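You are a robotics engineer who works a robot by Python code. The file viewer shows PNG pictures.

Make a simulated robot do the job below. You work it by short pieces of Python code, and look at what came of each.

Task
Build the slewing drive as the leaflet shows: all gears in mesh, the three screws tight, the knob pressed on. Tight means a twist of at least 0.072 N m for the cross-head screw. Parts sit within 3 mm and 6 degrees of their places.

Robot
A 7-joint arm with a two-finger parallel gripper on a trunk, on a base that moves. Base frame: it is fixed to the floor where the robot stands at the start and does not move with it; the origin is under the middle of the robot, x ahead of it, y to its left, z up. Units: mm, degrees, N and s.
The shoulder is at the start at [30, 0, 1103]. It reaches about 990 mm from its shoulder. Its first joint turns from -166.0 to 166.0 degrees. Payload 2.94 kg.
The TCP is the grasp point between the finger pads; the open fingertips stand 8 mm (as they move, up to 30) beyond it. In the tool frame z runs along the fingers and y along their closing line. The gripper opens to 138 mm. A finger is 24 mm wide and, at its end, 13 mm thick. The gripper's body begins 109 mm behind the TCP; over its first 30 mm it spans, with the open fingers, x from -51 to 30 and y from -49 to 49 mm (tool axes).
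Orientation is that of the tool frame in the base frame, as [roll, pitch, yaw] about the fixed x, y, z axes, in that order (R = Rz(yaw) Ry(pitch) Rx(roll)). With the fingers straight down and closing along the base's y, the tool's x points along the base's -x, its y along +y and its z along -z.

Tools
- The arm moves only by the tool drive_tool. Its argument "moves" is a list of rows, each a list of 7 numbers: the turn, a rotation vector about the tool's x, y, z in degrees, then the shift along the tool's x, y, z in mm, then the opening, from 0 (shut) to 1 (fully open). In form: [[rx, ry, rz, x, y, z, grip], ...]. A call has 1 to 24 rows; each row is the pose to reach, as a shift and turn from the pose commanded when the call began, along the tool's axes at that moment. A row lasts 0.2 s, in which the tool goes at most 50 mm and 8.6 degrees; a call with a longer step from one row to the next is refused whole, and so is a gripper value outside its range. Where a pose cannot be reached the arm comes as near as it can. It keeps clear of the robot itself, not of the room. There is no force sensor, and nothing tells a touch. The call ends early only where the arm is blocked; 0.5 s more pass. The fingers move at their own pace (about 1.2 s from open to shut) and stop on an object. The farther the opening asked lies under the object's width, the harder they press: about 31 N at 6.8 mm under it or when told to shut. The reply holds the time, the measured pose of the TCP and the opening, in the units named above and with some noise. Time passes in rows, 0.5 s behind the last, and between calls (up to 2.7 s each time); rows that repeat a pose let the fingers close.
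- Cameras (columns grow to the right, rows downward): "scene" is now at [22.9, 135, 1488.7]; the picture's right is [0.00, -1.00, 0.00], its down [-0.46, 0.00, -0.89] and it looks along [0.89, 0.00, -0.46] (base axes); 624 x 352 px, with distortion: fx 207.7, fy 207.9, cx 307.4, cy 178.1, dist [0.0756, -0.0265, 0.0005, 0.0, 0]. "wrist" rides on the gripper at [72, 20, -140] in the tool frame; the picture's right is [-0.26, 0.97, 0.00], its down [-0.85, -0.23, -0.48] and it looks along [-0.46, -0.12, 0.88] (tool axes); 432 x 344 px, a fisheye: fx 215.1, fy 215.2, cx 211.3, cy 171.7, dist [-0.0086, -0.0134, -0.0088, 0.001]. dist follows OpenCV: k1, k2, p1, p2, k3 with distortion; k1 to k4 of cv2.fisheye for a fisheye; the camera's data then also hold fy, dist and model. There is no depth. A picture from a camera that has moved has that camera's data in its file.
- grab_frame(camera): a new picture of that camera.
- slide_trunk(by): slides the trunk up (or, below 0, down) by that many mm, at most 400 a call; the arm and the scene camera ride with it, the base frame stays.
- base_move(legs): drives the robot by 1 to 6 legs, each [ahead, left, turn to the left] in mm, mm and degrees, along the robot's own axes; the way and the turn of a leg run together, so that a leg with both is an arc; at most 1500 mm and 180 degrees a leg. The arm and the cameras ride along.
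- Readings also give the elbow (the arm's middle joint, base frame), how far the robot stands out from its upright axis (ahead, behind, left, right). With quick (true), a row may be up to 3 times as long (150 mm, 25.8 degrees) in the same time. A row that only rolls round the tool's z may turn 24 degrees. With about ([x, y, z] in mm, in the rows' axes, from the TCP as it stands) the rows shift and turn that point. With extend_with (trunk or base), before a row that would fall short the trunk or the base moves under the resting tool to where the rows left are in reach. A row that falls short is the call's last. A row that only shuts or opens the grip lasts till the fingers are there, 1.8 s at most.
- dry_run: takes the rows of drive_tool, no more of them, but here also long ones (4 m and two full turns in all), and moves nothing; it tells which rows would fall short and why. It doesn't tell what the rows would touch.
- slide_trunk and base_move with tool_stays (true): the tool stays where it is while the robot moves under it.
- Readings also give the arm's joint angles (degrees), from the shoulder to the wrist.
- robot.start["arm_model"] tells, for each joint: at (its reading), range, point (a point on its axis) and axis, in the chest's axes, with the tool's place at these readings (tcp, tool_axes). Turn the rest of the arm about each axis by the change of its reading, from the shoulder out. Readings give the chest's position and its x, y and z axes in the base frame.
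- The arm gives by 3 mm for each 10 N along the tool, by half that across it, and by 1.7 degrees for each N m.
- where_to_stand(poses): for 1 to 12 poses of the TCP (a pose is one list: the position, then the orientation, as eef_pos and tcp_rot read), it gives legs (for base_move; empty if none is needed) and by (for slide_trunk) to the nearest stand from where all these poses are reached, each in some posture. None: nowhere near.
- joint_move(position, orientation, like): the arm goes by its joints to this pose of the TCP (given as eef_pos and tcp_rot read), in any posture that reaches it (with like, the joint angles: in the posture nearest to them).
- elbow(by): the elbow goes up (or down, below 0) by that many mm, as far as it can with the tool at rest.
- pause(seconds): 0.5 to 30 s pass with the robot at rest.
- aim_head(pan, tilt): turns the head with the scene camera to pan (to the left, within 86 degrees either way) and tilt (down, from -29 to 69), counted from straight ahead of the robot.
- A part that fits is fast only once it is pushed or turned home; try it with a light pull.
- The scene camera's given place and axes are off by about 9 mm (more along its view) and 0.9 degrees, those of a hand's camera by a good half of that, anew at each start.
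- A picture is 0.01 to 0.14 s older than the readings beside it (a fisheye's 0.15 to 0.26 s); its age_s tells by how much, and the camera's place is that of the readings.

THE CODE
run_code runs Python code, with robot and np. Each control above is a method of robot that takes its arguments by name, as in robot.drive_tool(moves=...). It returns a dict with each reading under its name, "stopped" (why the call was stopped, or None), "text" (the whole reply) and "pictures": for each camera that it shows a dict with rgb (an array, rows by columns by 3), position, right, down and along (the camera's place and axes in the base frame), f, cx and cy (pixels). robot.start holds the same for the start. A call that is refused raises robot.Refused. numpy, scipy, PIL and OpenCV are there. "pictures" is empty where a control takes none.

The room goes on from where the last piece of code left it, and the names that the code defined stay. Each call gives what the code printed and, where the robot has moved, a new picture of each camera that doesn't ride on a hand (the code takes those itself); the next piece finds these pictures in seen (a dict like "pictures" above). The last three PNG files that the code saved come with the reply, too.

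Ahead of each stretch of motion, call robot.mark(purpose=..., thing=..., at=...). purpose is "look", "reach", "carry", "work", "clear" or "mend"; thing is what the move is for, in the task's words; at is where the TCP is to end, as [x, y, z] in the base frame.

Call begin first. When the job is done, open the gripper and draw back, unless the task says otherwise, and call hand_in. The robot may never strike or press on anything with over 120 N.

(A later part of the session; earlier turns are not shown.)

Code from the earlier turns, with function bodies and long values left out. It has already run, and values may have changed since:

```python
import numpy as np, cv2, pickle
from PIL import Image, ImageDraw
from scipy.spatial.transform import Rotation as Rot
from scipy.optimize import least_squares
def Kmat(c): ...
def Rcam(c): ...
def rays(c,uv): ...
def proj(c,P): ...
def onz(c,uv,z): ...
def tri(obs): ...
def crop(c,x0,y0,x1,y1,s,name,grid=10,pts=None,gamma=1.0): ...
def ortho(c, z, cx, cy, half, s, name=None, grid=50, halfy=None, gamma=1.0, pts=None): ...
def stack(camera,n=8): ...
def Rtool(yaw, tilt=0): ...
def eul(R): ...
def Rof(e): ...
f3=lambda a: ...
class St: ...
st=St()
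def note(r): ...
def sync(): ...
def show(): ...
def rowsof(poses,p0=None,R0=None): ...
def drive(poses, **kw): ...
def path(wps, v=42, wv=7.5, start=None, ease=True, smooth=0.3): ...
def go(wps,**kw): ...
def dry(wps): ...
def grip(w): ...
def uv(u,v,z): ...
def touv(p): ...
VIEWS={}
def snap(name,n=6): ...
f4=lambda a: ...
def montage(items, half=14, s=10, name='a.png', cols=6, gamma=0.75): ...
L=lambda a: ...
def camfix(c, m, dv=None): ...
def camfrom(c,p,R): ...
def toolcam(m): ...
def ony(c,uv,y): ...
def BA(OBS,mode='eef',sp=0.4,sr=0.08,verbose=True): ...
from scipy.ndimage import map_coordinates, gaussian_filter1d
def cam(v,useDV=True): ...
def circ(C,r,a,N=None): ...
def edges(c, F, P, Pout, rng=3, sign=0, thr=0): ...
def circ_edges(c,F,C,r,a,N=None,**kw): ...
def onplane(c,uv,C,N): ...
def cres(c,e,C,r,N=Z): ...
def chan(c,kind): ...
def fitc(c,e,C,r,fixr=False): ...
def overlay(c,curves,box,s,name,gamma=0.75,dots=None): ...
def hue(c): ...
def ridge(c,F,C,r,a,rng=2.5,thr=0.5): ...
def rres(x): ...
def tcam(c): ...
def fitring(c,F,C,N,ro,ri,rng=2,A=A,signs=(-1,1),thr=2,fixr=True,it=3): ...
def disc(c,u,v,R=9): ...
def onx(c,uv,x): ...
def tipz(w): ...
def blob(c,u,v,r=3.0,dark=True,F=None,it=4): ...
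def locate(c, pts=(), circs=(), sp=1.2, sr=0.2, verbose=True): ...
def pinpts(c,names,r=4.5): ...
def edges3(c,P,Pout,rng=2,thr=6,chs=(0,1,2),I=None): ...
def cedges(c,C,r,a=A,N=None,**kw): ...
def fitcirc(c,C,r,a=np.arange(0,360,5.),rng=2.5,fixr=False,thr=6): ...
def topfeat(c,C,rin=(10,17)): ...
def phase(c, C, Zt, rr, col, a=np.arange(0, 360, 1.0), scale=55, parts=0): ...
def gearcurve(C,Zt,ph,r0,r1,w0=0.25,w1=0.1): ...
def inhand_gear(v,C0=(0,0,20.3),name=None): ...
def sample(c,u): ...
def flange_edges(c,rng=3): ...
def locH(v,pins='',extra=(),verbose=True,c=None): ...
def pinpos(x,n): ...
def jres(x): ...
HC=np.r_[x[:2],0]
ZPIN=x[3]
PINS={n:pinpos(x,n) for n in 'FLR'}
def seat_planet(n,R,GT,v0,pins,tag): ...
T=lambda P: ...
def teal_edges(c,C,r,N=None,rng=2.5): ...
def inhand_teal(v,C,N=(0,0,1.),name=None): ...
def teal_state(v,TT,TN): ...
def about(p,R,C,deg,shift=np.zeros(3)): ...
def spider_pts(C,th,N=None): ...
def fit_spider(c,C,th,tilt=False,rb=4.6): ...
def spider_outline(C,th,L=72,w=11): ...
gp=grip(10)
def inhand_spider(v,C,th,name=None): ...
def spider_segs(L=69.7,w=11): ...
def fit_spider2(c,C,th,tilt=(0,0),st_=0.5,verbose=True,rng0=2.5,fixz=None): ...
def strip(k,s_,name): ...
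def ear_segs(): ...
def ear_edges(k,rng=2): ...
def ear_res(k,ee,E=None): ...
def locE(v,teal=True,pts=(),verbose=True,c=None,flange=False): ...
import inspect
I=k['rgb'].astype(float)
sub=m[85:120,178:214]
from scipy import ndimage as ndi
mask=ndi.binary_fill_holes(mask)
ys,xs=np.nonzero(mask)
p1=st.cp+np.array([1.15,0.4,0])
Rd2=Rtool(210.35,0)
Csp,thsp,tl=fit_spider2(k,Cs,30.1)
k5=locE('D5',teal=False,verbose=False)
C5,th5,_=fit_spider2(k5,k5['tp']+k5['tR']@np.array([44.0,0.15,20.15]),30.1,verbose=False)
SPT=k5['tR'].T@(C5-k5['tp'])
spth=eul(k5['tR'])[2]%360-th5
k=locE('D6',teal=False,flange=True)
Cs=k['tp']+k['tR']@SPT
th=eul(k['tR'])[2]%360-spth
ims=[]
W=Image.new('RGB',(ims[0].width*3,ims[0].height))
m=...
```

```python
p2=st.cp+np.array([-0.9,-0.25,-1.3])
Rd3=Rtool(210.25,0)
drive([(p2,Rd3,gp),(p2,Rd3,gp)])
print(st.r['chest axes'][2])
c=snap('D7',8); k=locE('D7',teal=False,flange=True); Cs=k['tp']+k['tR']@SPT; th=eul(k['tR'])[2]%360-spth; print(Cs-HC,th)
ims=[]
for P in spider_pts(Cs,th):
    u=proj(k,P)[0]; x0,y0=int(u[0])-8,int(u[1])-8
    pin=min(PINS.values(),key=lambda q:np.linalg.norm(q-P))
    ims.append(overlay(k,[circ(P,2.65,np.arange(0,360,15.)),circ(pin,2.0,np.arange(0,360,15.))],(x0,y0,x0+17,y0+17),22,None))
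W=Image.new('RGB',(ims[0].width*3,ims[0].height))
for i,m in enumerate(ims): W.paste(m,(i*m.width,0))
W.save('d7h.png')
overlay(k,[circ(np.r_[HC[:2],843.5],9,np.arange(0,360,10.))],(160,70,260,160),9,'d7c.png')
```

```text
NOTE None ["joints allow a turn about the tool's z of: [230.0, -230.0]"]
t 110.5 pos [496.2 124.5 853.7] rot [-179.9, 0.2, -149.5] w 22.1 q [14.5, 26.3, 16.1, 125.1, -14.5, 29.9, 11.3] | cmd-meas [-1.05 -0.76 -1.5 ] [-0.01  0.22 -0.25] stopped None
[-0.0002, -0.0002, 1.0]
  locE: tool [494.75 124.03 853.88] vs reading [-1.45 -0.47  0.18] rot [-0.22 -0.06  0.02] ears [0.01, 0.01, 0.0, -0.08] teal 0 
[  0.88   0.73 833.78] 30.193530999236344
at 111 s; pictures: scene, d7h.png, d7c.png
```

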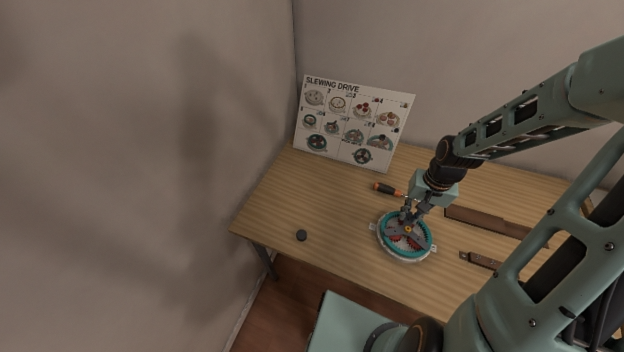

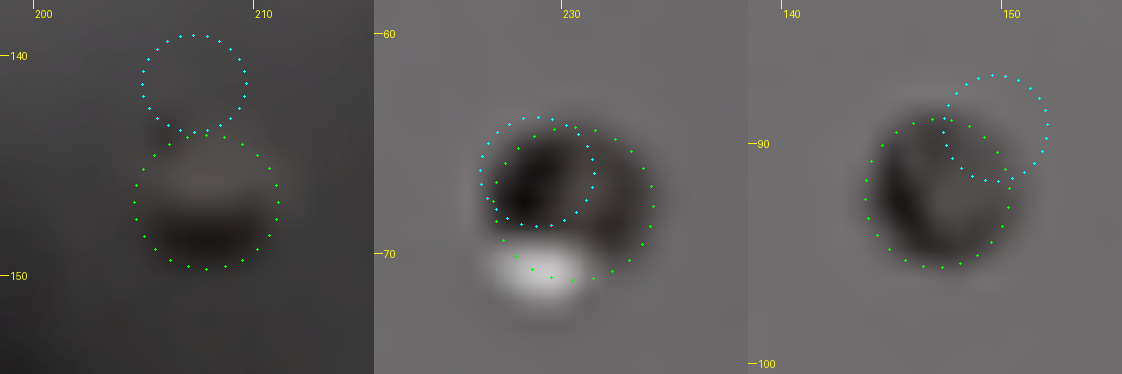

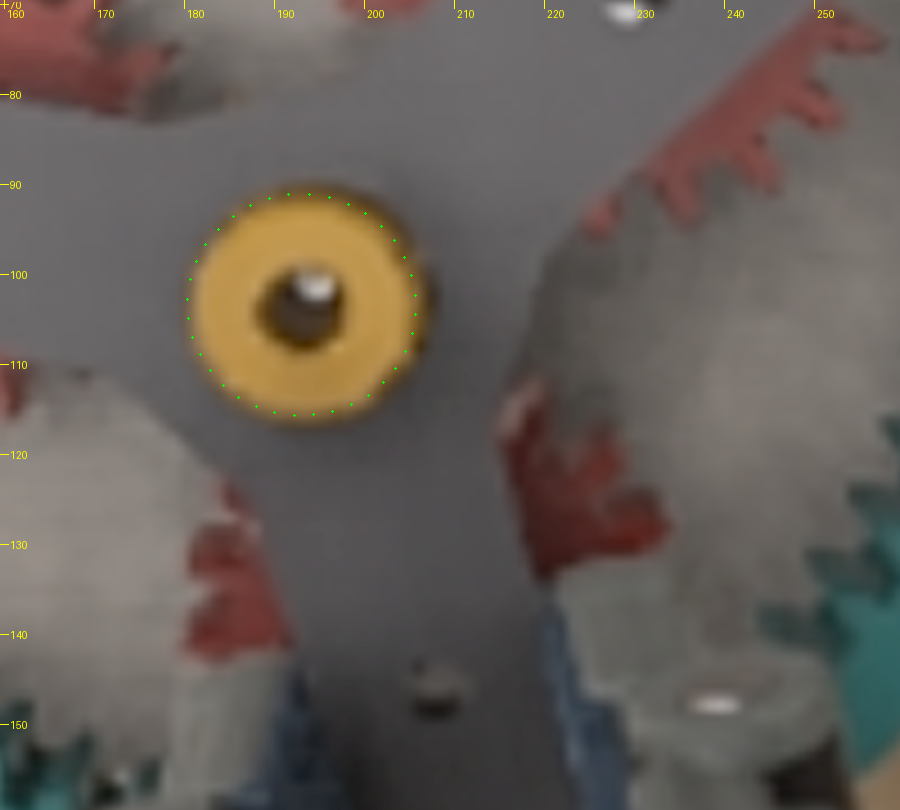

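```python
p3=st.cp+np.array([-0.8,-0.75,0.5])
drive([(p3,Rd3,gp),(p3,Rd3,gp)])
c=snap('D8',8); k=locE('D8',teal=False,flange=True); Cs=k['tp']+k['tR']@SPT; th=eul(k['tR'])[2]%360-spth; print(Cs-HC,th,st.r['chest axes'][2])
if np.linalg.norm((Cs-HC)[:2])<0.65:
    robot.mark(purpose='clear',thing='spider',at=list(p3+[0,0,1]))
    drive([(p3+[0,0,0.6],Rd3,grip(29))])
    c=snap('D9',8); k=locE('D9',teal=False,flange=True)
    Csp,thsp,tl=fit_spider2(k,np.r_[HC[:2],829.6],30.1,st_=0.2); print(Csp-HC)
    crop(k,90,0,300,190,4.5,'d9c.png',grid=20,gamma=0.7)
```

```text
NOTE None ["joints allow a turn about the tool's z of: [230.0, -230.0]"]
t 111.0 pos [494.  123.6 853.9] rot [-179.8, 0.1, -149.5] w 22.1 q [14.5, 26.2, 16.1, 125.3, -14.5, 30.1, 11.3] | cmd-meas [ 0.35 -0.61 -1.2 ] [ 0.12  0.19 -0.25] stopped None
  locE: tool [494.61 124.23 853.75] vs reading [ 0.61  0.63 -0.15] rot [-0.1  -0.21  0.04] ears [0.01, -0.03, -0.04, -0.07] teal 0 
[  0.79   0.9  833.58] 30.219218655968348 [-0.0001, -0.0001, 1.0]
at 111 s; pictures: scene
```

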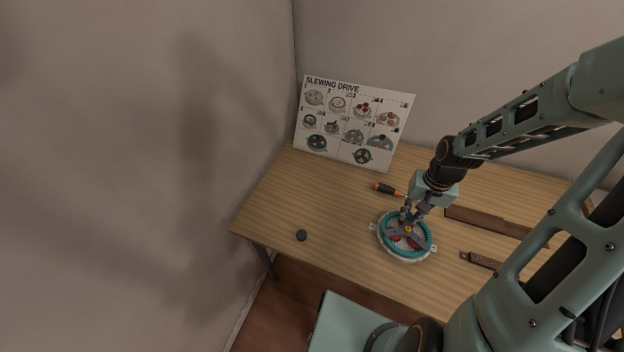

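```python
def relmove(va,vb,z=820.8,mask=None):
    a,b=cam(va,False),cam(vb,False)
    A_=a['rgb'].astype(np.float32); B_=b['rgb'].astype(np.float32)
    g=lambda I:cv2.GaussianBlur(I[...,1]-0.5*I[...,0],(0,0),0.7)
    m=(A_[...,1]-A_[...,0]>25); m[200:]=False
    m=cv2.dilate(m.astype(np.uint8),np.ones((5,5),np.uint8))>0
    # drop spider / fingers
    m[125:,165:262]=False; m[68:112,100:135]=False; m[25:85,225:280]=False
    ys,xs=np.nonzero(m); P=onz(a,np.c_[xs,ys],z); ga=g(A_)[ys,xs]; GB=g(B_)
    def res(x):
        Q=(P-HC)@Rot.from_euler('z',x[3],degrees=True).as_matrix().T+HC-x[:3]
        u=proj(a,Q); return map_coordinates(GB,[u[:,1],u[:,0]],order=1)*x[4]+x[5]-ga
    S=least_squares(res,[0,0,0,0,1,0],loss='soft_l1',f_scale=3,diff_step=None,x_scale=[1,1,1,1,.1,5]); return S.x[:4]
print(relmove('D6','D7'),relmove('D7','D8'))
for v in('D6','D7','D8'): print(VIEWS[v]['cp'],VIEWS[v]['p'],VIEWS[v]['q'])
```

```text
[ 0.03  0.1  -1.68 -0.12] [ 0.02  0.03 -0.17  0.01]
[496.05 123.99 853.5 ] [496.6 124.5 853.8] [14.5, 26.4, 16.2, 124.8, -14.5, 30.4, 11.2]
[495.15 123.74 852.2 ] [496.2 124.5 853.7] [14.5, 26.3, 16.1, 125.1, -14.5, 29.9, 11.3]
[494.35 122.99 852.7 ] [494.  123.6 853.9] [14.5, 26.2, 16.1, 125.3, -14.5, 30.1, 11.3]
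at 111 s; pictures: none, as the robot has not moved
```

```python
def montage2(ims,name,cols=None):
    cols=cols or len(ims); rows=-(-len(ims)//cols); w=max(m.width for m in ims); h=max(m.height for m in ims)
    W=Image.new('RGB',(w*cols,h*rows))
    for i,m in enumerate(ims): W.paste(m,((i%cols)*w,(i//cols)*h))
    W.save(name)
for v in VIEWS:
    if v[0] in 'TUD': print(v,cam(v,False)['position'])
ims=[]
P=PINS['L']
for v in ['T5','T6','T7','D5','D6','D7','D8','D4']:
    kk=locE(v,teal=False,verbose=False)
    ims.append(ortho(kk,ZPIN,P[0],P[1],7,20,None,grid=0,gamma=0.7,pts=circ(P,2,np.arange(0,360,20.))))
montage2(ims,'pl.png',4)
```

```text
U1 [708.15 256.25 982.92]
U2 [712.44 259.78 945.99]
U3 [712.88 259.15 946.89]
U4 [355.    67.25 999.51]
U5 [354.21  66.92 988.77]
U6 [354.12  66.82 976.29]
U7 [ 368.2    82.63 1029.59]
T1 [272.58 440.5  996.19]
T2 [272.81 442.09 955.22]
T3 [271.3  443.14 966.37]
T4 [464.24  18.47 998.48]
T5 [464.45  18.79 994.47]
T6 [465.13  17.35 983.53]
T7 [ 465.41   17.84 1024.81]
D1 [ 761.94 -154.63  999.18]
D2 [ 759.18 -162.55  960.64]
D3 [ 759.58 -161.45  978.14]
D4 [ 423.64  105.79 1014.19]
D5 [ 423.64  105.79 1014.19]
D6 [428.17 105.58 995.02]
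D7 [427.34 105.33 994.68]
D8 [425.23 104.77 994.97]
at 111 s; pictures: pl.png
```

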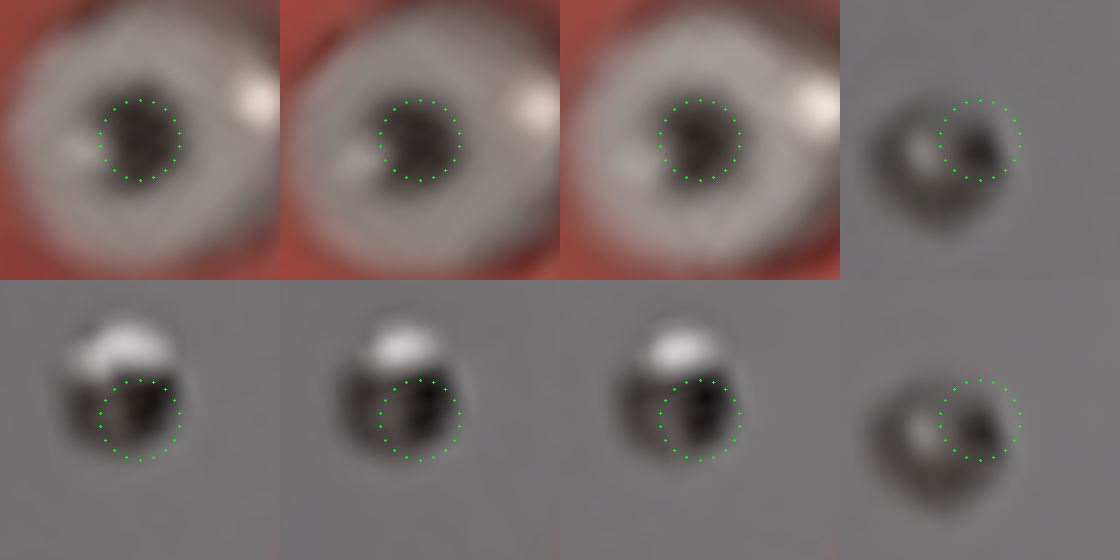

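```python
p4=np.array([494.3,123.15,854.3])
drive([(p4,Rd3,gp),(p4,Rd3,gp)])
c=snap('D9',8); k=locE('D9',teal=False,flange=True); Cs=k['tp']+k['tR']@SPT; th=eul(k['tR'])[2]%360-spth; print(Cs-HC,th,st.r['chest axes'][2])
print(relmove('D8','D9'))
ims=[ortho(locE(v,teal=False,verbose=False,flange=True),ZPIN,P[0],P[1],7,20,None,grid=0,gamma=0.7,pts=circ(P,2,np.arange(0,360,20.))) for v in('D8','D9')]
montage2(ims,'pl.png')
```

```text
NOTE None ["joints allow a turn about the tool's z of: [230.0, -230.0]"]
t 111.6 pos [493.7 123.4 854. ] rot [-179.8, 0.1, -149.5] w 22.1 q [14.5, 26.2, 16.1, 125.2, -14.5, 30.3, 11.2] | cmd-meas [ 0.6  -0.25  0.3 ] [ 0.12  0.19 -0.25] stopped None
  locE: tool [492.98 123.42 853.97] vs reading [-0.72  0.02 -0.03] rot [-0.26 -0.12  0.05] ears [0.02, 0.01, -0.01, -0.11] teal 0 
[ -0.85   0.03 833.92] 30.231080089519935 [0.0, 0.0, 1.0]
[-1.55 -0.92  0.15  0.  ]
at 112 s; pictures: scene, pl.png
```

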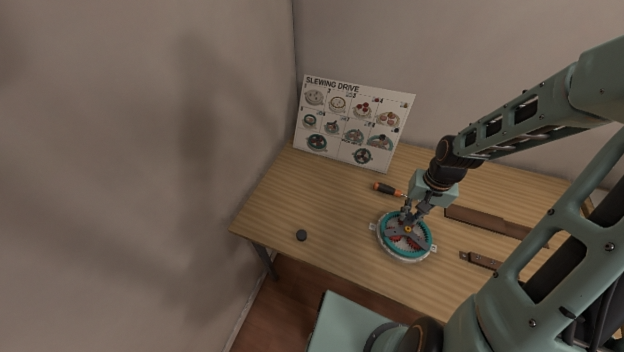

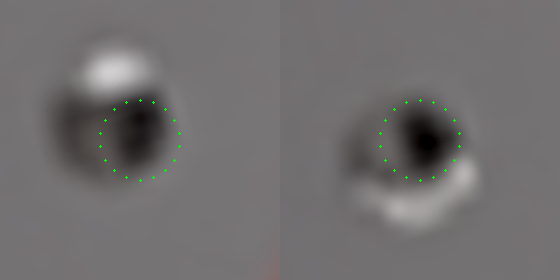

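```python
p5=np.array([495.15,123.15,854.8])
drive([(p5,Rd3,gp),(p5,Rd3,gp)])
c=snap('D10',8); k=locE('D10',teal=False,flange=True); Cs=k['tp']+k['tR']@SPT; th=eul(k['tR'])[2]%360-spth; print(Cs-HC,th,st.r['chest axes'][2])
print(relmove('D9','D10'))
ims=[ortho(locE(v,teal=False,verbose=False,flange=True),ZPIN,P[0],P[1],7,20,None,grid=0,gamma=0.7,pts=circ(P,2,np.arange(0,360,20.))) for v in('D9','D10')]
if np.linalg.norm((Cs-HC)[:2])<0.5:
    robot.mark(purpose='clear',thing='spider',at=list(p5+[0,0,0.8]))
    drive([(p5+[0,0,0.8],Rd3,grip(30))])
    c=snap('D11',8); k=locE('D11',teal=False,flange=True)
    ims.append(ortho(k,ZPIN,P[0],P[1],7,20,None,grid=0,gamma=0.7,pts=circ(P,2,np.arange(0,360,20.))))
    crop(k,90,0,300,190,4.5,'d9c.png',grid=20,gamma=0.7)
montage2(ims,'pl.png')
```

```text
NOTE None ["joints allow a turn about the tool's z of: [230.0, -230.0]"]
t 112.1 pos [493.6 123.4 854. ] rot [-179.8, 0.1, -149.5] w 22.1 q [14.4, 26.2, 16.1, 125.2, -14.5, 30.2, 11.3] | cmd-meas [ 1.55 -0.25  0.8 ] [ 0.12  0.19 -0.25] stopped None
  locE: tool [492.97 123.32 854.01] vs reading [-0.63 -0.08  0.01] rot [-0.25 -0.11  0.05] ears [0.04, -0.04, -0.05, -0.1] teal 0 
[ -0.88  -0.06 833.96] 30.22251413343804 [0.0, 0.0, 1.0]
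[ 0.   -0.02  0.   -0.03]
at 112 s; pictures: scene, pl.png
```

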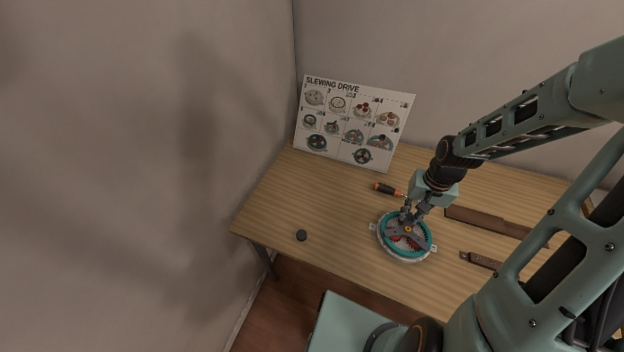

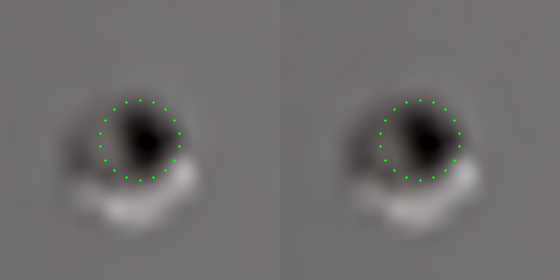

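```python
p5=np.array([496.05,123.3,854.8])
drive([(p5,Rd3,gp),(p5,Rd3,gp)])
c=snap('D10',8); k=locE('D10',teal=False,flange=True); Cs=k['tp']+k['tR']@SPT; th=eul(k['tR'])[2]%360-spth; print(Cs-HC,th,st.r['chest axes'][2])
print(relmove('D9','D10'))
ims=[ortho(locE(v,teal=False,verbose=False,flange=True),ZPIN,P[0],P[1],7,20,None,grid=0,gamma=0.7,pts=circ(P,2,np.arange(0,360,20.))) for v in('D9','D10')]
if np.linalg.norm((Cs-HC)[:2])<0.6:
    robot.mark(purpose='clear',thing='spider',at=list(p5+[0,0,0.8]))
    drive([(p5,Rd3,grip(30))])
    c=snap('D11',8); k=locE('D11',teal=False,flange=True)
    ims.append(ortho(k,ZPIN,P[0],P[1],7,20,None,grid=0,gamma=0.7,pts=circ(P,2,np.arange(0,360,20.))))
    crop(k,90,0,300,190,4.5,'d9c.png',grid=20,gamma=0.7)
montage2(ims,'pl.png')
```

```text
NOTE None ["joints allow a turn about the tool's z of: [230.0, -230.0]"]
t 112.6 pos [496.  123.9 854.2] rot [-179.8, 0.1, -149.5] w 22.1 q [14.6, 26.2, 16.2, 124.9, -14.4, 30.6, 11.1] | cmd-meas [ 0.05 -0.6   0.6 ] [ 0.12  0.19 -0.25] stopped None
  locE: tool [494.24 123.58 854.79] vs reading [-1.76 -0.32  0.59] rot [-0.34 -0.09  0.06] ears [0.03, 0.04, 0.02, -0.11] teal 0 
[  0.39   0.16 834.8 ] 30.24116202261854 [0.0, 0.0, 1.0]
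[ 1.21  0.    0.57 -0.01]
NOTE None ["joints allow a turn about the tool's z of: [230.0, -230.0]"]
t 113.6 pos [496.  123.9 853.7] rot [-179.8, -0.1, -150.0] w 30.0 q [14.4, 26.3, 16.0, 124.9, -14.3, 30.5, 11.5] | cmd-meas [ 0.05 -0.6   1.1 ] [0.22 0.01 0.25] stopped None
  locE: tool [494.69 123.86 854.39] vs reading [-1.31 -0.04  0.69] rot [-0.31 -0.11  0.09] ears [0.05, 0.05, 0.03, -0.08] teal 0
at 114 s; pictures: scene, d9c.png, pl.png
```

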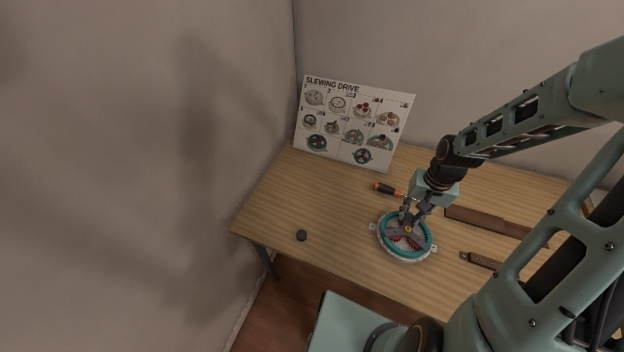

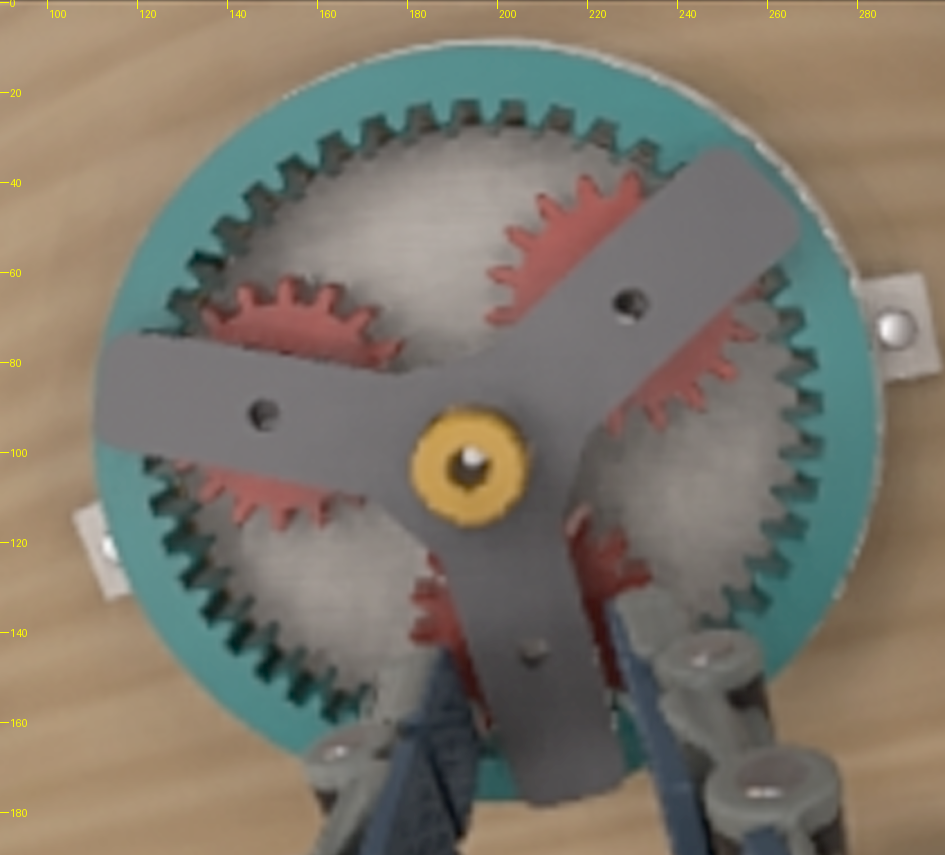

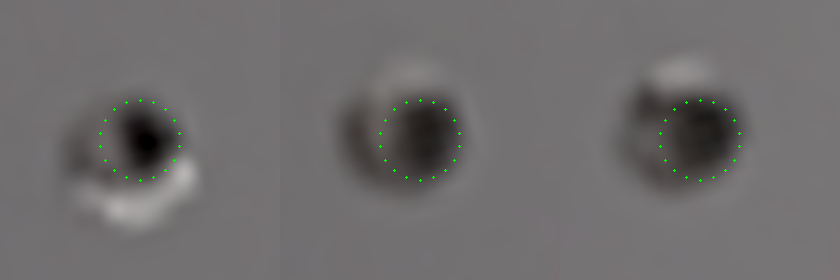

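```python
src=inspect.getsource(fit_spider2).replace("def fit_spider2(","def fit_spider3(").replace("eh=cedges(c,x[:3],9.6,np.arange(0,360,6.),R[:,2],rng=rng0 if it==0 else 1.2,thr=5)","eh=[]")
open('fs3.py','w').write(src); exec(src)
Csp,thsp,tl=fit_spider3(k,np.r_[HC[:2],829.6],30.1,st_=0.2); print(Csp-HC)
Csp,thsp,tl=fit_spider3(k,np.r_[HC[:2],829.6],30.1,st_=0.05,fixz=829.6); print(Csp-HC)
for v in ['B1','B5','B8','B10','D1','D2','D3','L1']:
    kk=cam(v); print(v,kk['position'],proj(kk,[[567.8,-69.4,805.5],[585.6,-100.6,805.5],[603.8,-131.8,805.5],[570,240,797]]).round(0).tolist())
ims=[]
for v in ['B1','B5','B8','B10','D1','D2']:
    kk=cam(v); u=proj(kk,[585.6,-100.6,800])[0]; x0,y0=int(u[0])-60,int(u[1])-40
    ims.append(crop(kk,x0,y0,x0+120,y0+80,5,None,grid=20,gamma=0.7))
montage2(ims,'sc.png',2)
```

```text
spider [456.2  101.41 831.82] tilt [-1.04  0.01] th 29.93 grow -0.01 n 124 0 med 0.08
[  0.2    0.42 831.82]
spider [456.55 101.53 829.62] tilt [ 0.01 -0.01] th 30.14 grow 0.21 n 113 0 med 0.13
[  0.56   0.54 829.62]
B1 [ 586.8    35.04 1017.36] [[113.0, 34.0], [85.0, 50.0], [62.0, 65.0], [369.0, 113.0]]
B5 [623.53  37.68 990.52] [[129.0, 164.0], [143.0, 192.0], [157.0, 217.0], [204.0, -86.0]]
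B8 [683.51  67.23 953.42] [[67.0, 193.0], [84.0, 221.0], [102.0, 244.0], [139.0, -83.0]]
B10 [685.01  66.03 975.12] [[75.0, 181.0], [91.0, 207.0], [107.0, 230.0], [142.0, -79.0]]
D1 [ 761.94 -154.63  999.18] [[382.0, 23.0], [360.0, 7.0], [334.0, -10.0], [430.0, 178.0]]
D2 [ 759.18 -162.55  960.64] [[406.0, 38.0], [387.0, 17.0], [361.0, -4.0], [435.0, 199.0]]
D3 [ 759.58 -161.45  978.14] [[397.0, 35.0], [376.0, 17.0], [351.0, -3.0], [431.0, 193.0]]
L1 [ 403.42  420.1  1047.32] [[-47.0, 117.0], [-48.0, 124.0], [-49.0, 131.0], [32.0, 67.0]]
at 114 s; pictures: sc.png
```

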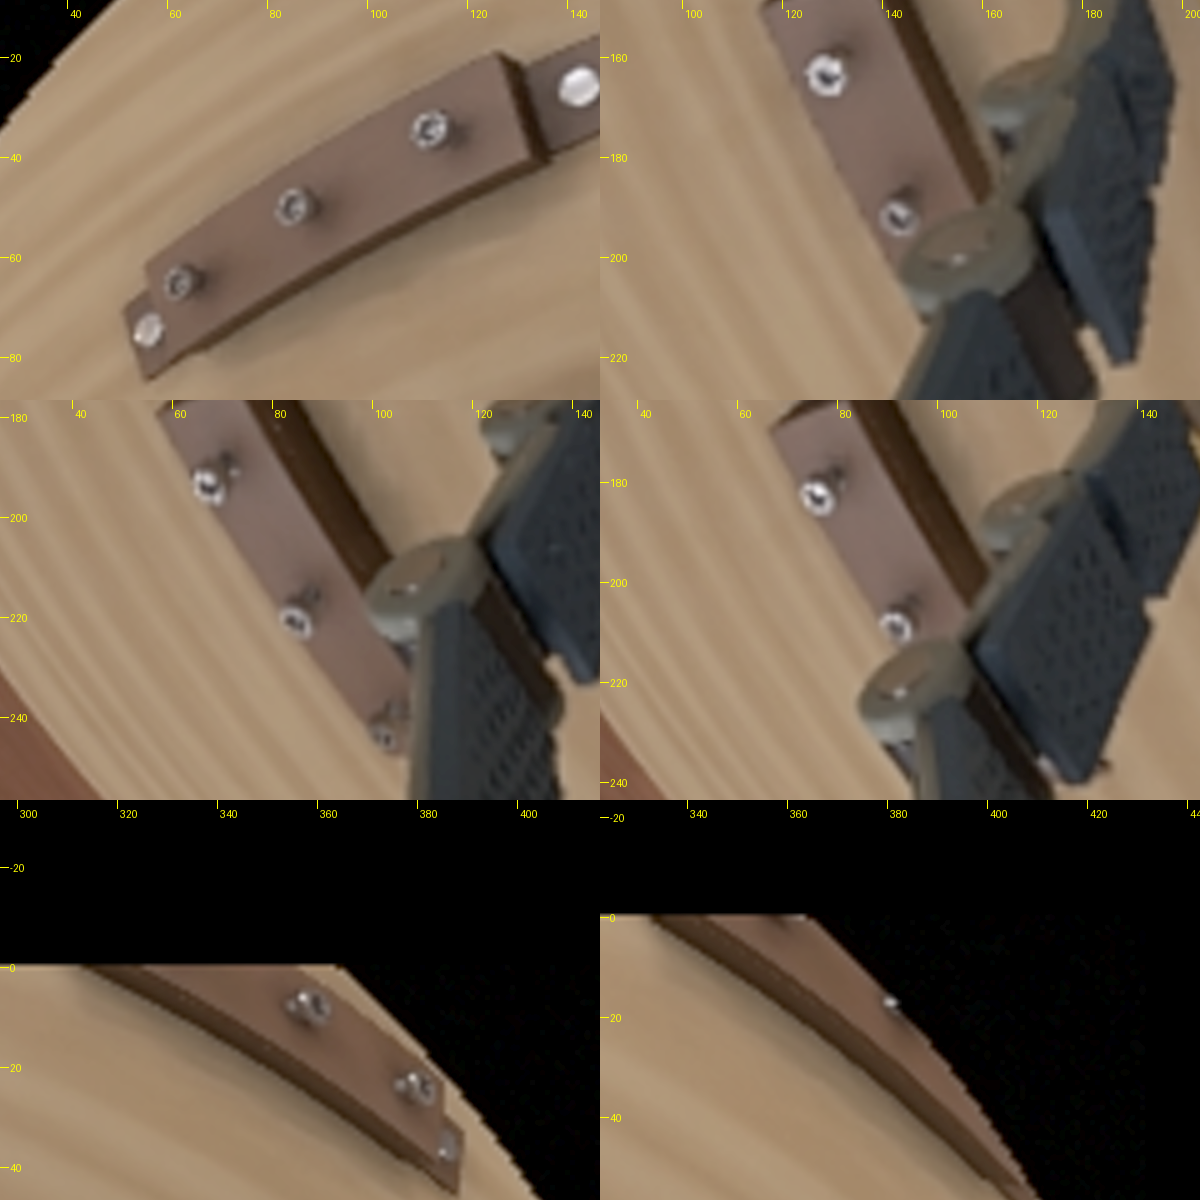

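```python
crop(cam('L1'),60,20,400,300,3.5,'l1.png',grid=20,gamma=0.8)
am=robot.start['arm_model']; print(am)
print(st.r['text'])
import os; print(sorted(os.listdir('.')))
```

```text
{'at': [26.22, -6.76, -9.96, 121.5, -1.28, 65.16, -35.57], 'range': [[-164.0, 164.0], [-84.0, 118.0], [-147.0, 147.0], [2.0, 147.0], [-164.0, 164.0], [-115.0, 115.0], [-172.0, 172.0]], 'point': [[30.0, 0.0, -140.0], [30.0, 0.0, 0.0], [18.6, 5.6, 107.2], [19.4, -1.4, 361.5], [113.3, -69.5, 345.5], [289.0, -195.1, 245.5], [289.0, -195.1, 175.5]], 'axis': [[0.0, 0.0, -1.0], [0.4419, 0.8971, 0.0], [-0.1057, 0.052, 0.993], [0.5892, 0.8077, 0.0204], [0.7382, -0.528, -0.4199], [0.5818, 0.8134, 0.0001], [0.0003, -0.0001, -1.0]], 'slides': [False, False, False, False, False, False, False], 'tcp': [289.0, -195.1, -26.5], 'tool_axes': [[-1.0, 0.0001, -0.0003], [0.0001, 1.0, -0.0001], [0.0003, -0.0001, -1.0]]}
t: 113.6
eef_pos: [496.0, 123.9, 853.7]
tcp_rot: [-179.8, -0.1, -150.0]
grip_width: 30.0
joint angles: [14.4, 26.3, 16.0, 124.9, -14.3, 30.5, 11.5]
elbow: [335.8, -4.7, 1412.8]
joints allow a turn about the tool's z of: [230.0, -230.0]
trunk travel left (down, up): [-324.0, 130.0]
robot x, y, heading: [126.6, -72.1, 29.2]
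stands out: [470.0, 283.0, 283.0, 283.0]
chest position: [128.3, -76.2, 1103.8]
chest axes: [[0.8739, 0.4861, 0.0], [-0.4861, 0.8739, 0.0], [0.0, 0.0, 1.0]]
head pan, tilt: [22.0, 51.9]
['.link', '.mark', '.new', '.shown', 'a.png', 'b.png', 'c.png', 'd5.png', 'd5a.png', 'd5b.png', 'd5c.png', 'd6c.png', 'd6h.png', 'd7c.png', 'd7h.png', 'd9c.png', 'fs3.py', 'h.png', 'helper.py', 'l1.png', 'motion.py', 'now.json', 'o1.png', 'pics', 'pl.png', 'printed.txt', 's0.png', 's1.png', 's2.png', 'sc.png', 'views.pkl', 'w0.png', 'w1.png']
at 114 s; pictures: l1.png
```

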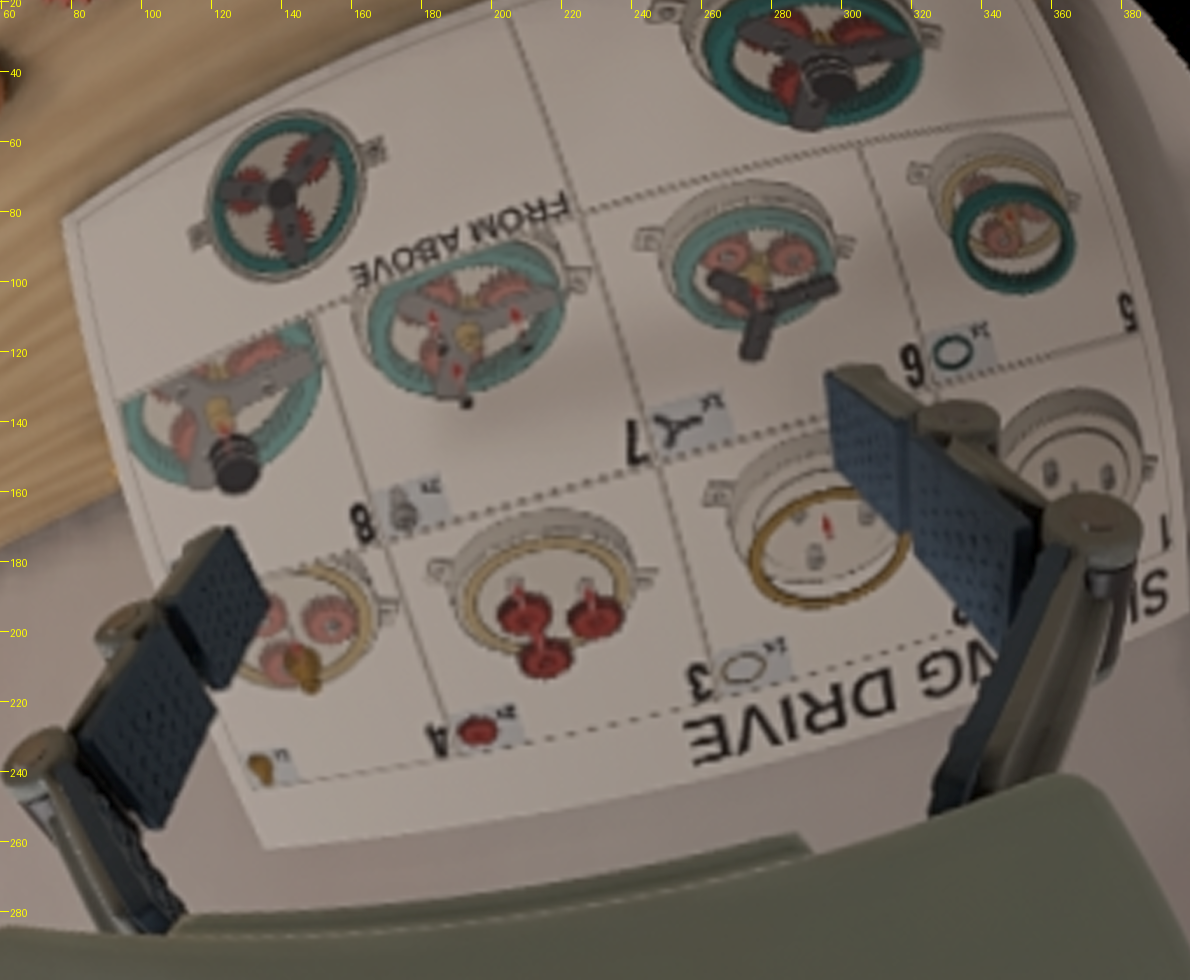

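```python
SC={1:np.array([567.8,-69.4,805.5]),2:np.array([585.6,-100.6,805.5]),3:np.array([603.8,-131.8,805.5])}
Rs=Rtool(299.2,0)
robot.mark(purpose='reach',thing='first screw',at=[567.8,-69.4,827])
p=st.cp.copy()
go([(p+[0,0,14],Rd3,grip(30)),(p+[4,-8,36],Rtool(216,0),grip(30)),(np.array([560,-52,885.]),Rtool(288,0),grip(24)),(np.array([567.8,-69.4,848.]),Rs,grip(24))],v=40,wv=8)
c=snap('S1',8); k=cam('S1',False)
overlay(k,[np.array(list(SC.values()))],(130,20,290,200),6,'s1.png')
crop(k,0,0,432,344,2.5,'s0.png',grid=50)
```

```text
NOTE None ["joints allow a turn about the tool's z of: [350.0, -110.0]"]
t 116.8 pos [567.3 -70.2 848.2] rot [179.8, -0.3, -60.8] w 23.6 q [57.7, 33.2, 33.0, 120.2, -31.6, 35.4, -92.7] | cmd-meas [ 0.5  0.8 -0.2] [ 0.36 -0.03  0.  ] stopped None
at 117 s; pictures: scene, s1.png, s0.png
```

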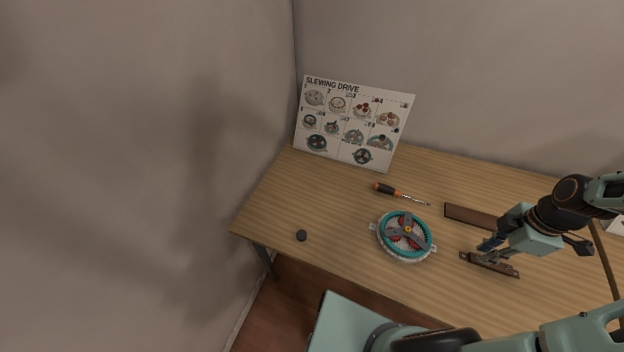

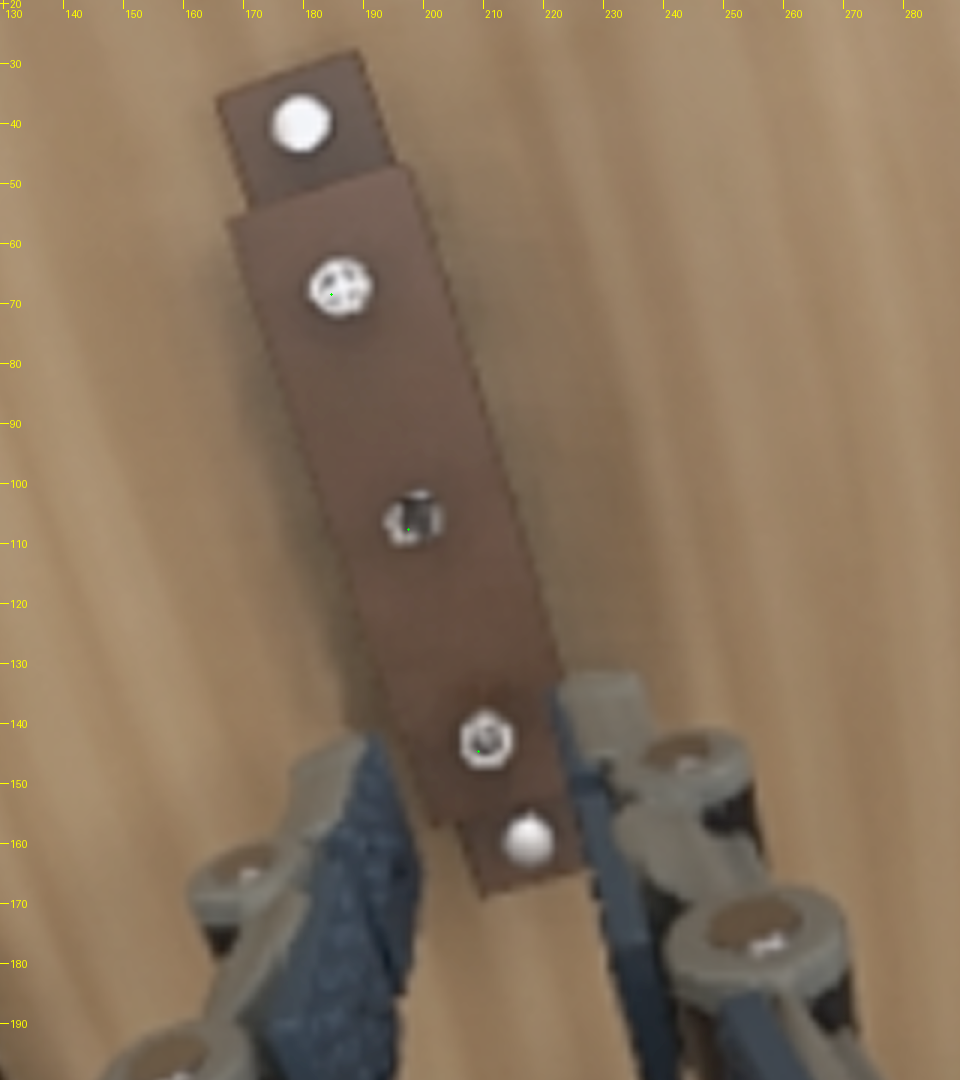

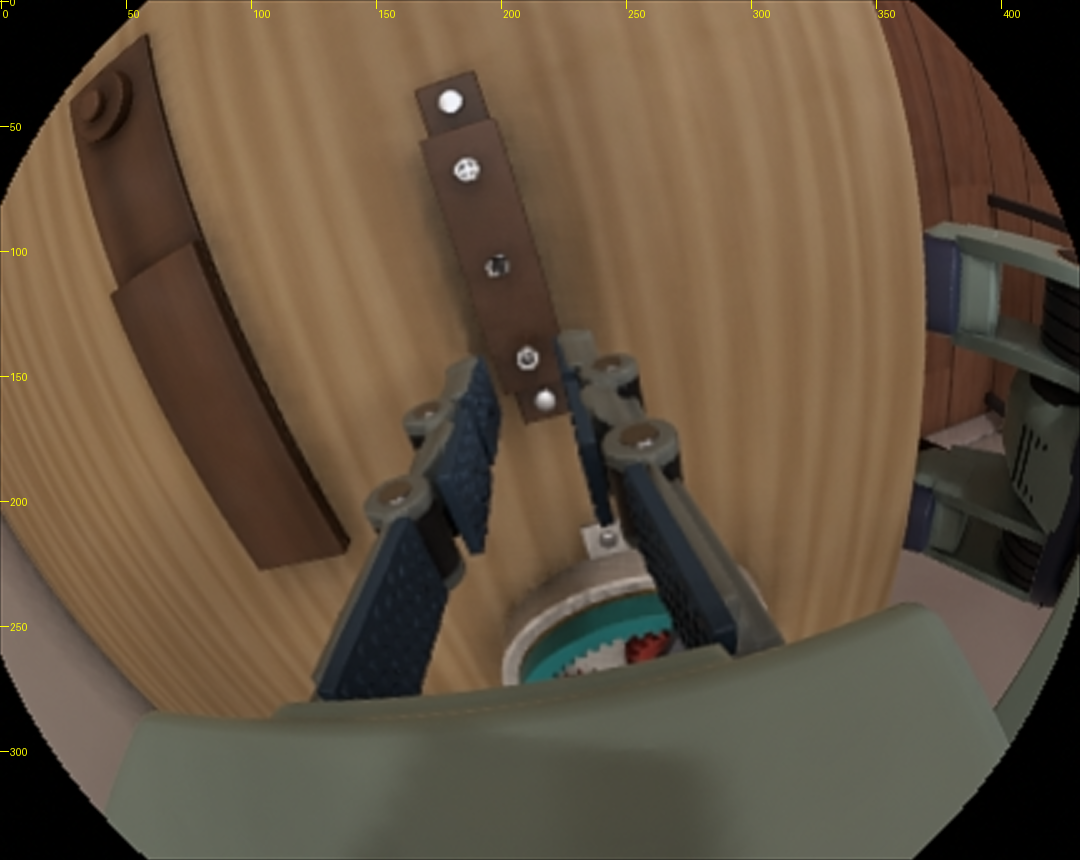

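```python
k=cam('S1',False)
ims=[]
for i in (1,2,3):
    u=proj(k,SC[i])[0]; x0,y0=int(u[0])-9,int(u[1])-11
    ims.append(crop(k,x0,y0,x0+20,y0+20,18,None,grid=5,gamma=0.7))
for v,i in (('B8',1),('B8',2),('D1',1),('B10',1),('D1',2),('B1',1)):
    kk=cam(v); u=proj(kk,SC[i]-[0,0,5])[0]; x0,y0=int(u[0])-10,int(u[1])-10
    ims.append(crop(kk,x0,y0,x0+20,y0+20,18,None,grid=5,gamma=0.7))
montage2(ims,'sc.png',3)
ims=[]
for v in ('B8','B1','B5','S1'):
    kk=cam(v); ims.append(ortho(kk,796,585,-100,65,4,None,grid=20,gamma=0.7))
montage2(ims,'sd.png',2)
```

```text
at 117 s; pictures: sc.png, sd.png
```

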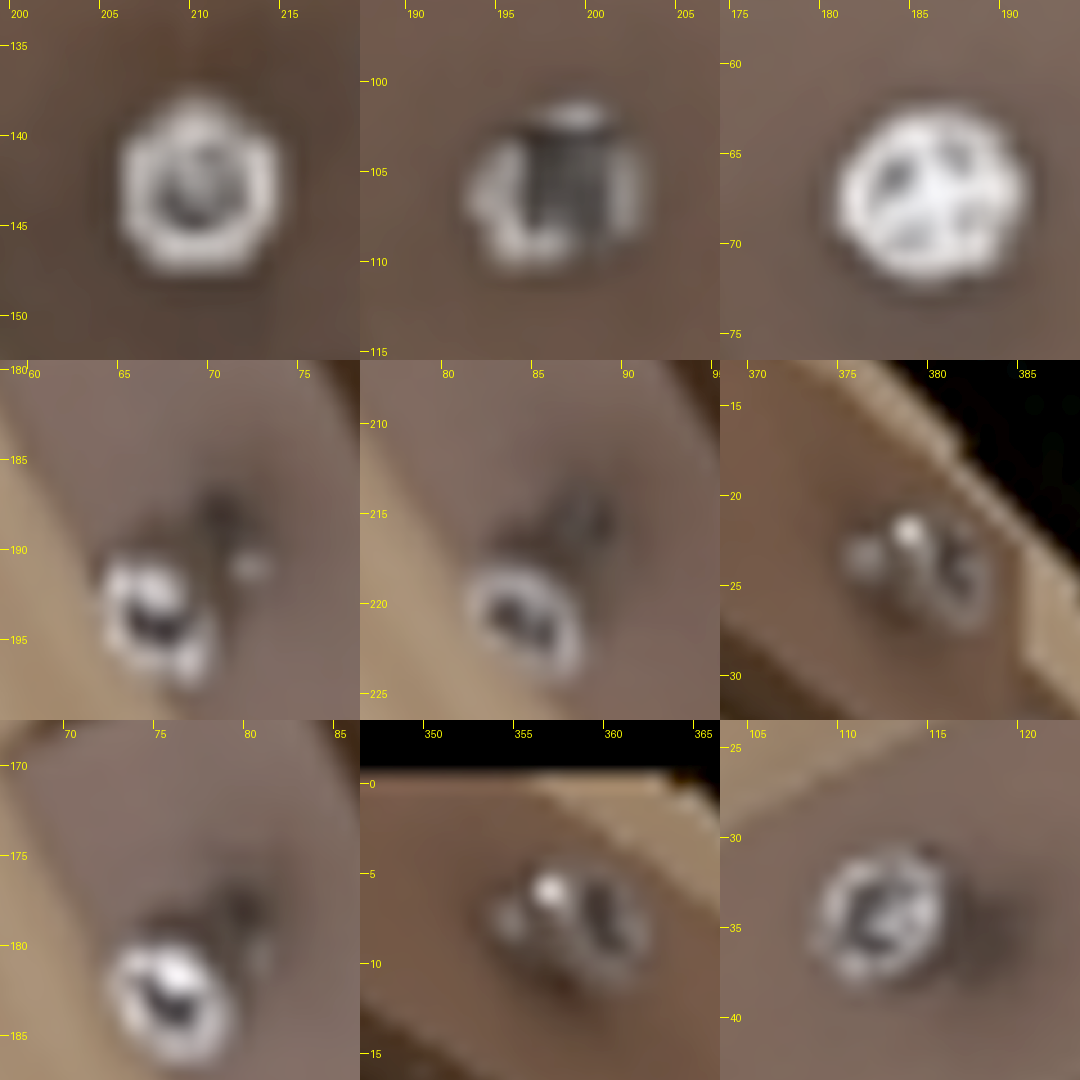

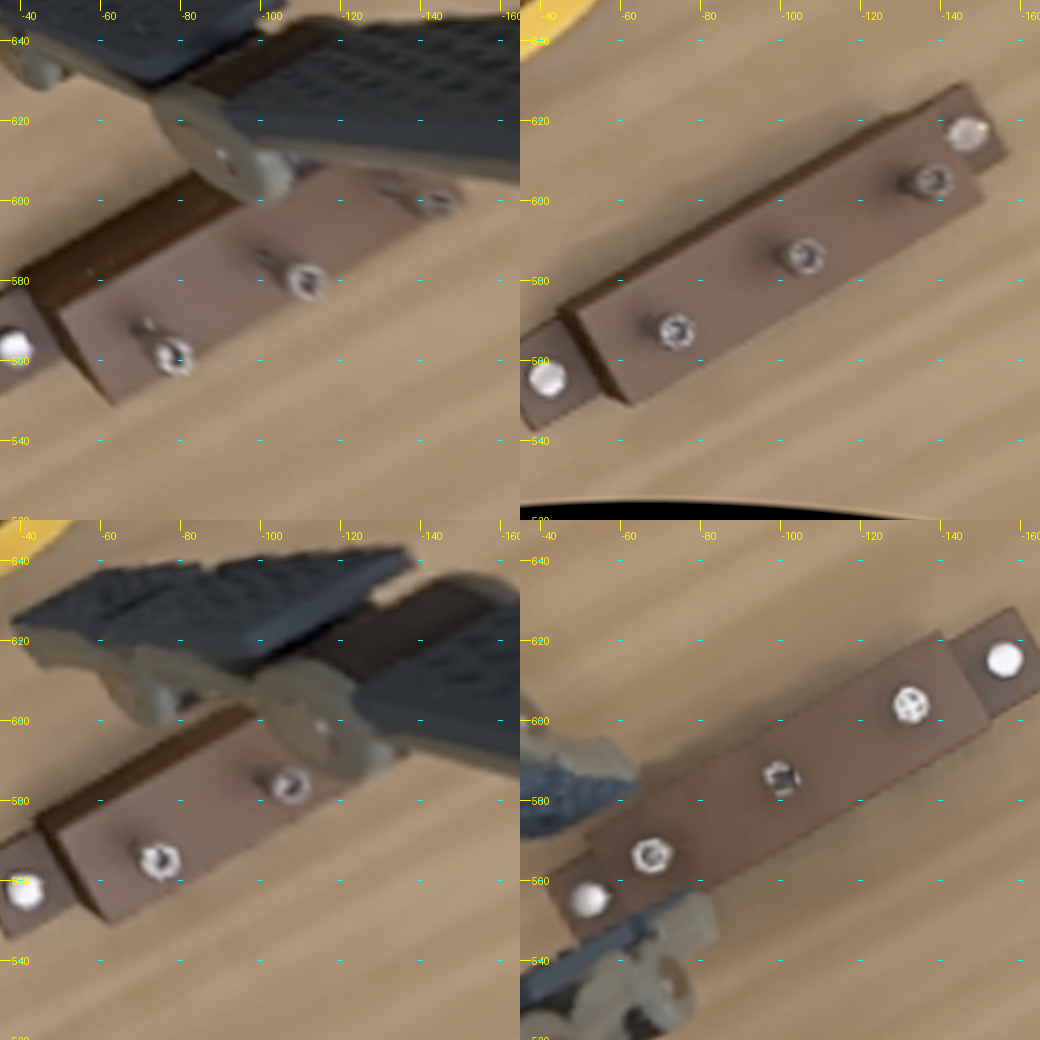

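```python
ob={1:[('S1',(210.3,142.8)),('B8',(67.2,194.1)),('B10',(75.8,183.1)),('B1',(112.6,34.3)),('D1',(381.5,24.0))],
    2:[('S1',(198.4,105.7)),('B8',(84.6,221.1)),('D1',(359.8,7.8))]}
for i in ob: print(tri([(cam(v),u) for v,u in ob[i]]))
k=cam('S1',False)
for z in (804,805.5,807):
    Q=onz(k,[(210.3,142.8),(198.4,105.7),(186.2,67.2)],z); print(z,Q,np.linalg.norm(np.diff(Q,axis=0),axis=1))
kk=cam('B8')
for P_,u in ((SC[1],(71.3,189.3)),(SC[2],(87.9,215.6))):
    print([ (z,np.round(proj(kk,np.r_[P_[:2],z])[0],1).tolist()) for z in (805.5,800,797,795,793)],u)
# holder corners
for v,box in (('S1',(160,40,235,165)),('B8',(50,165,125,260)),('B1',(45,10,145,90))):
    crop(cam(v),*box,8,'hc_%s.png'%v,grid=5,gamma=0.7)
```

```text
(array([568.  , -70.38, 805.25]), [array([-1.07,  0.86]), array([-0.01,  0.07]), array([-0.13, -1.29]), array([-0.77,  0.19]), array([-0.42, -1.15])])
(array([ 585.82, -101.28,  804.78]), [array([-0.8 ,  1.16]), array([ 0.37, -0.39]), array([-0.37, -1.26])])
804 [[ 567.13  -70.97  804.  ]
 [ 585.38 -102.29  804.  ]
 [ 603.03 -133.16  804.  ]] [36.25 35.55]
805.5 [[ 567.27  -71.51  805.5 ]
 [ 585.38 -102.58  805.5 ]
 [ 602.89 -133.2   805.5 ]] [35.96 35.27]
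807 [[ 567.42  -72.05  807.  ]
 [ 585.37 -102.87  807.  ]
 [ 602.74 -133.24  807.  ]] [35.67 34.98]
[(805.5, [66.8, 193.5]), (800, [69.3, 190.5]), (797, [70.7, 188.9]), (795, [71.6, 187.9]), (793, [72.5, 186.9])] (71.3, 189.3)
[(805.5, [84.4, 220.6]), (800, [86.5, 217.4]), (797, [87.6, 215.7]), (795, [88.3, 214.6]), (793, [89.0, 213.4])] (87.9, 215.6)
at 117 s; pictures: hc_S1.png, hc_B8.png, hc_B1.png
```

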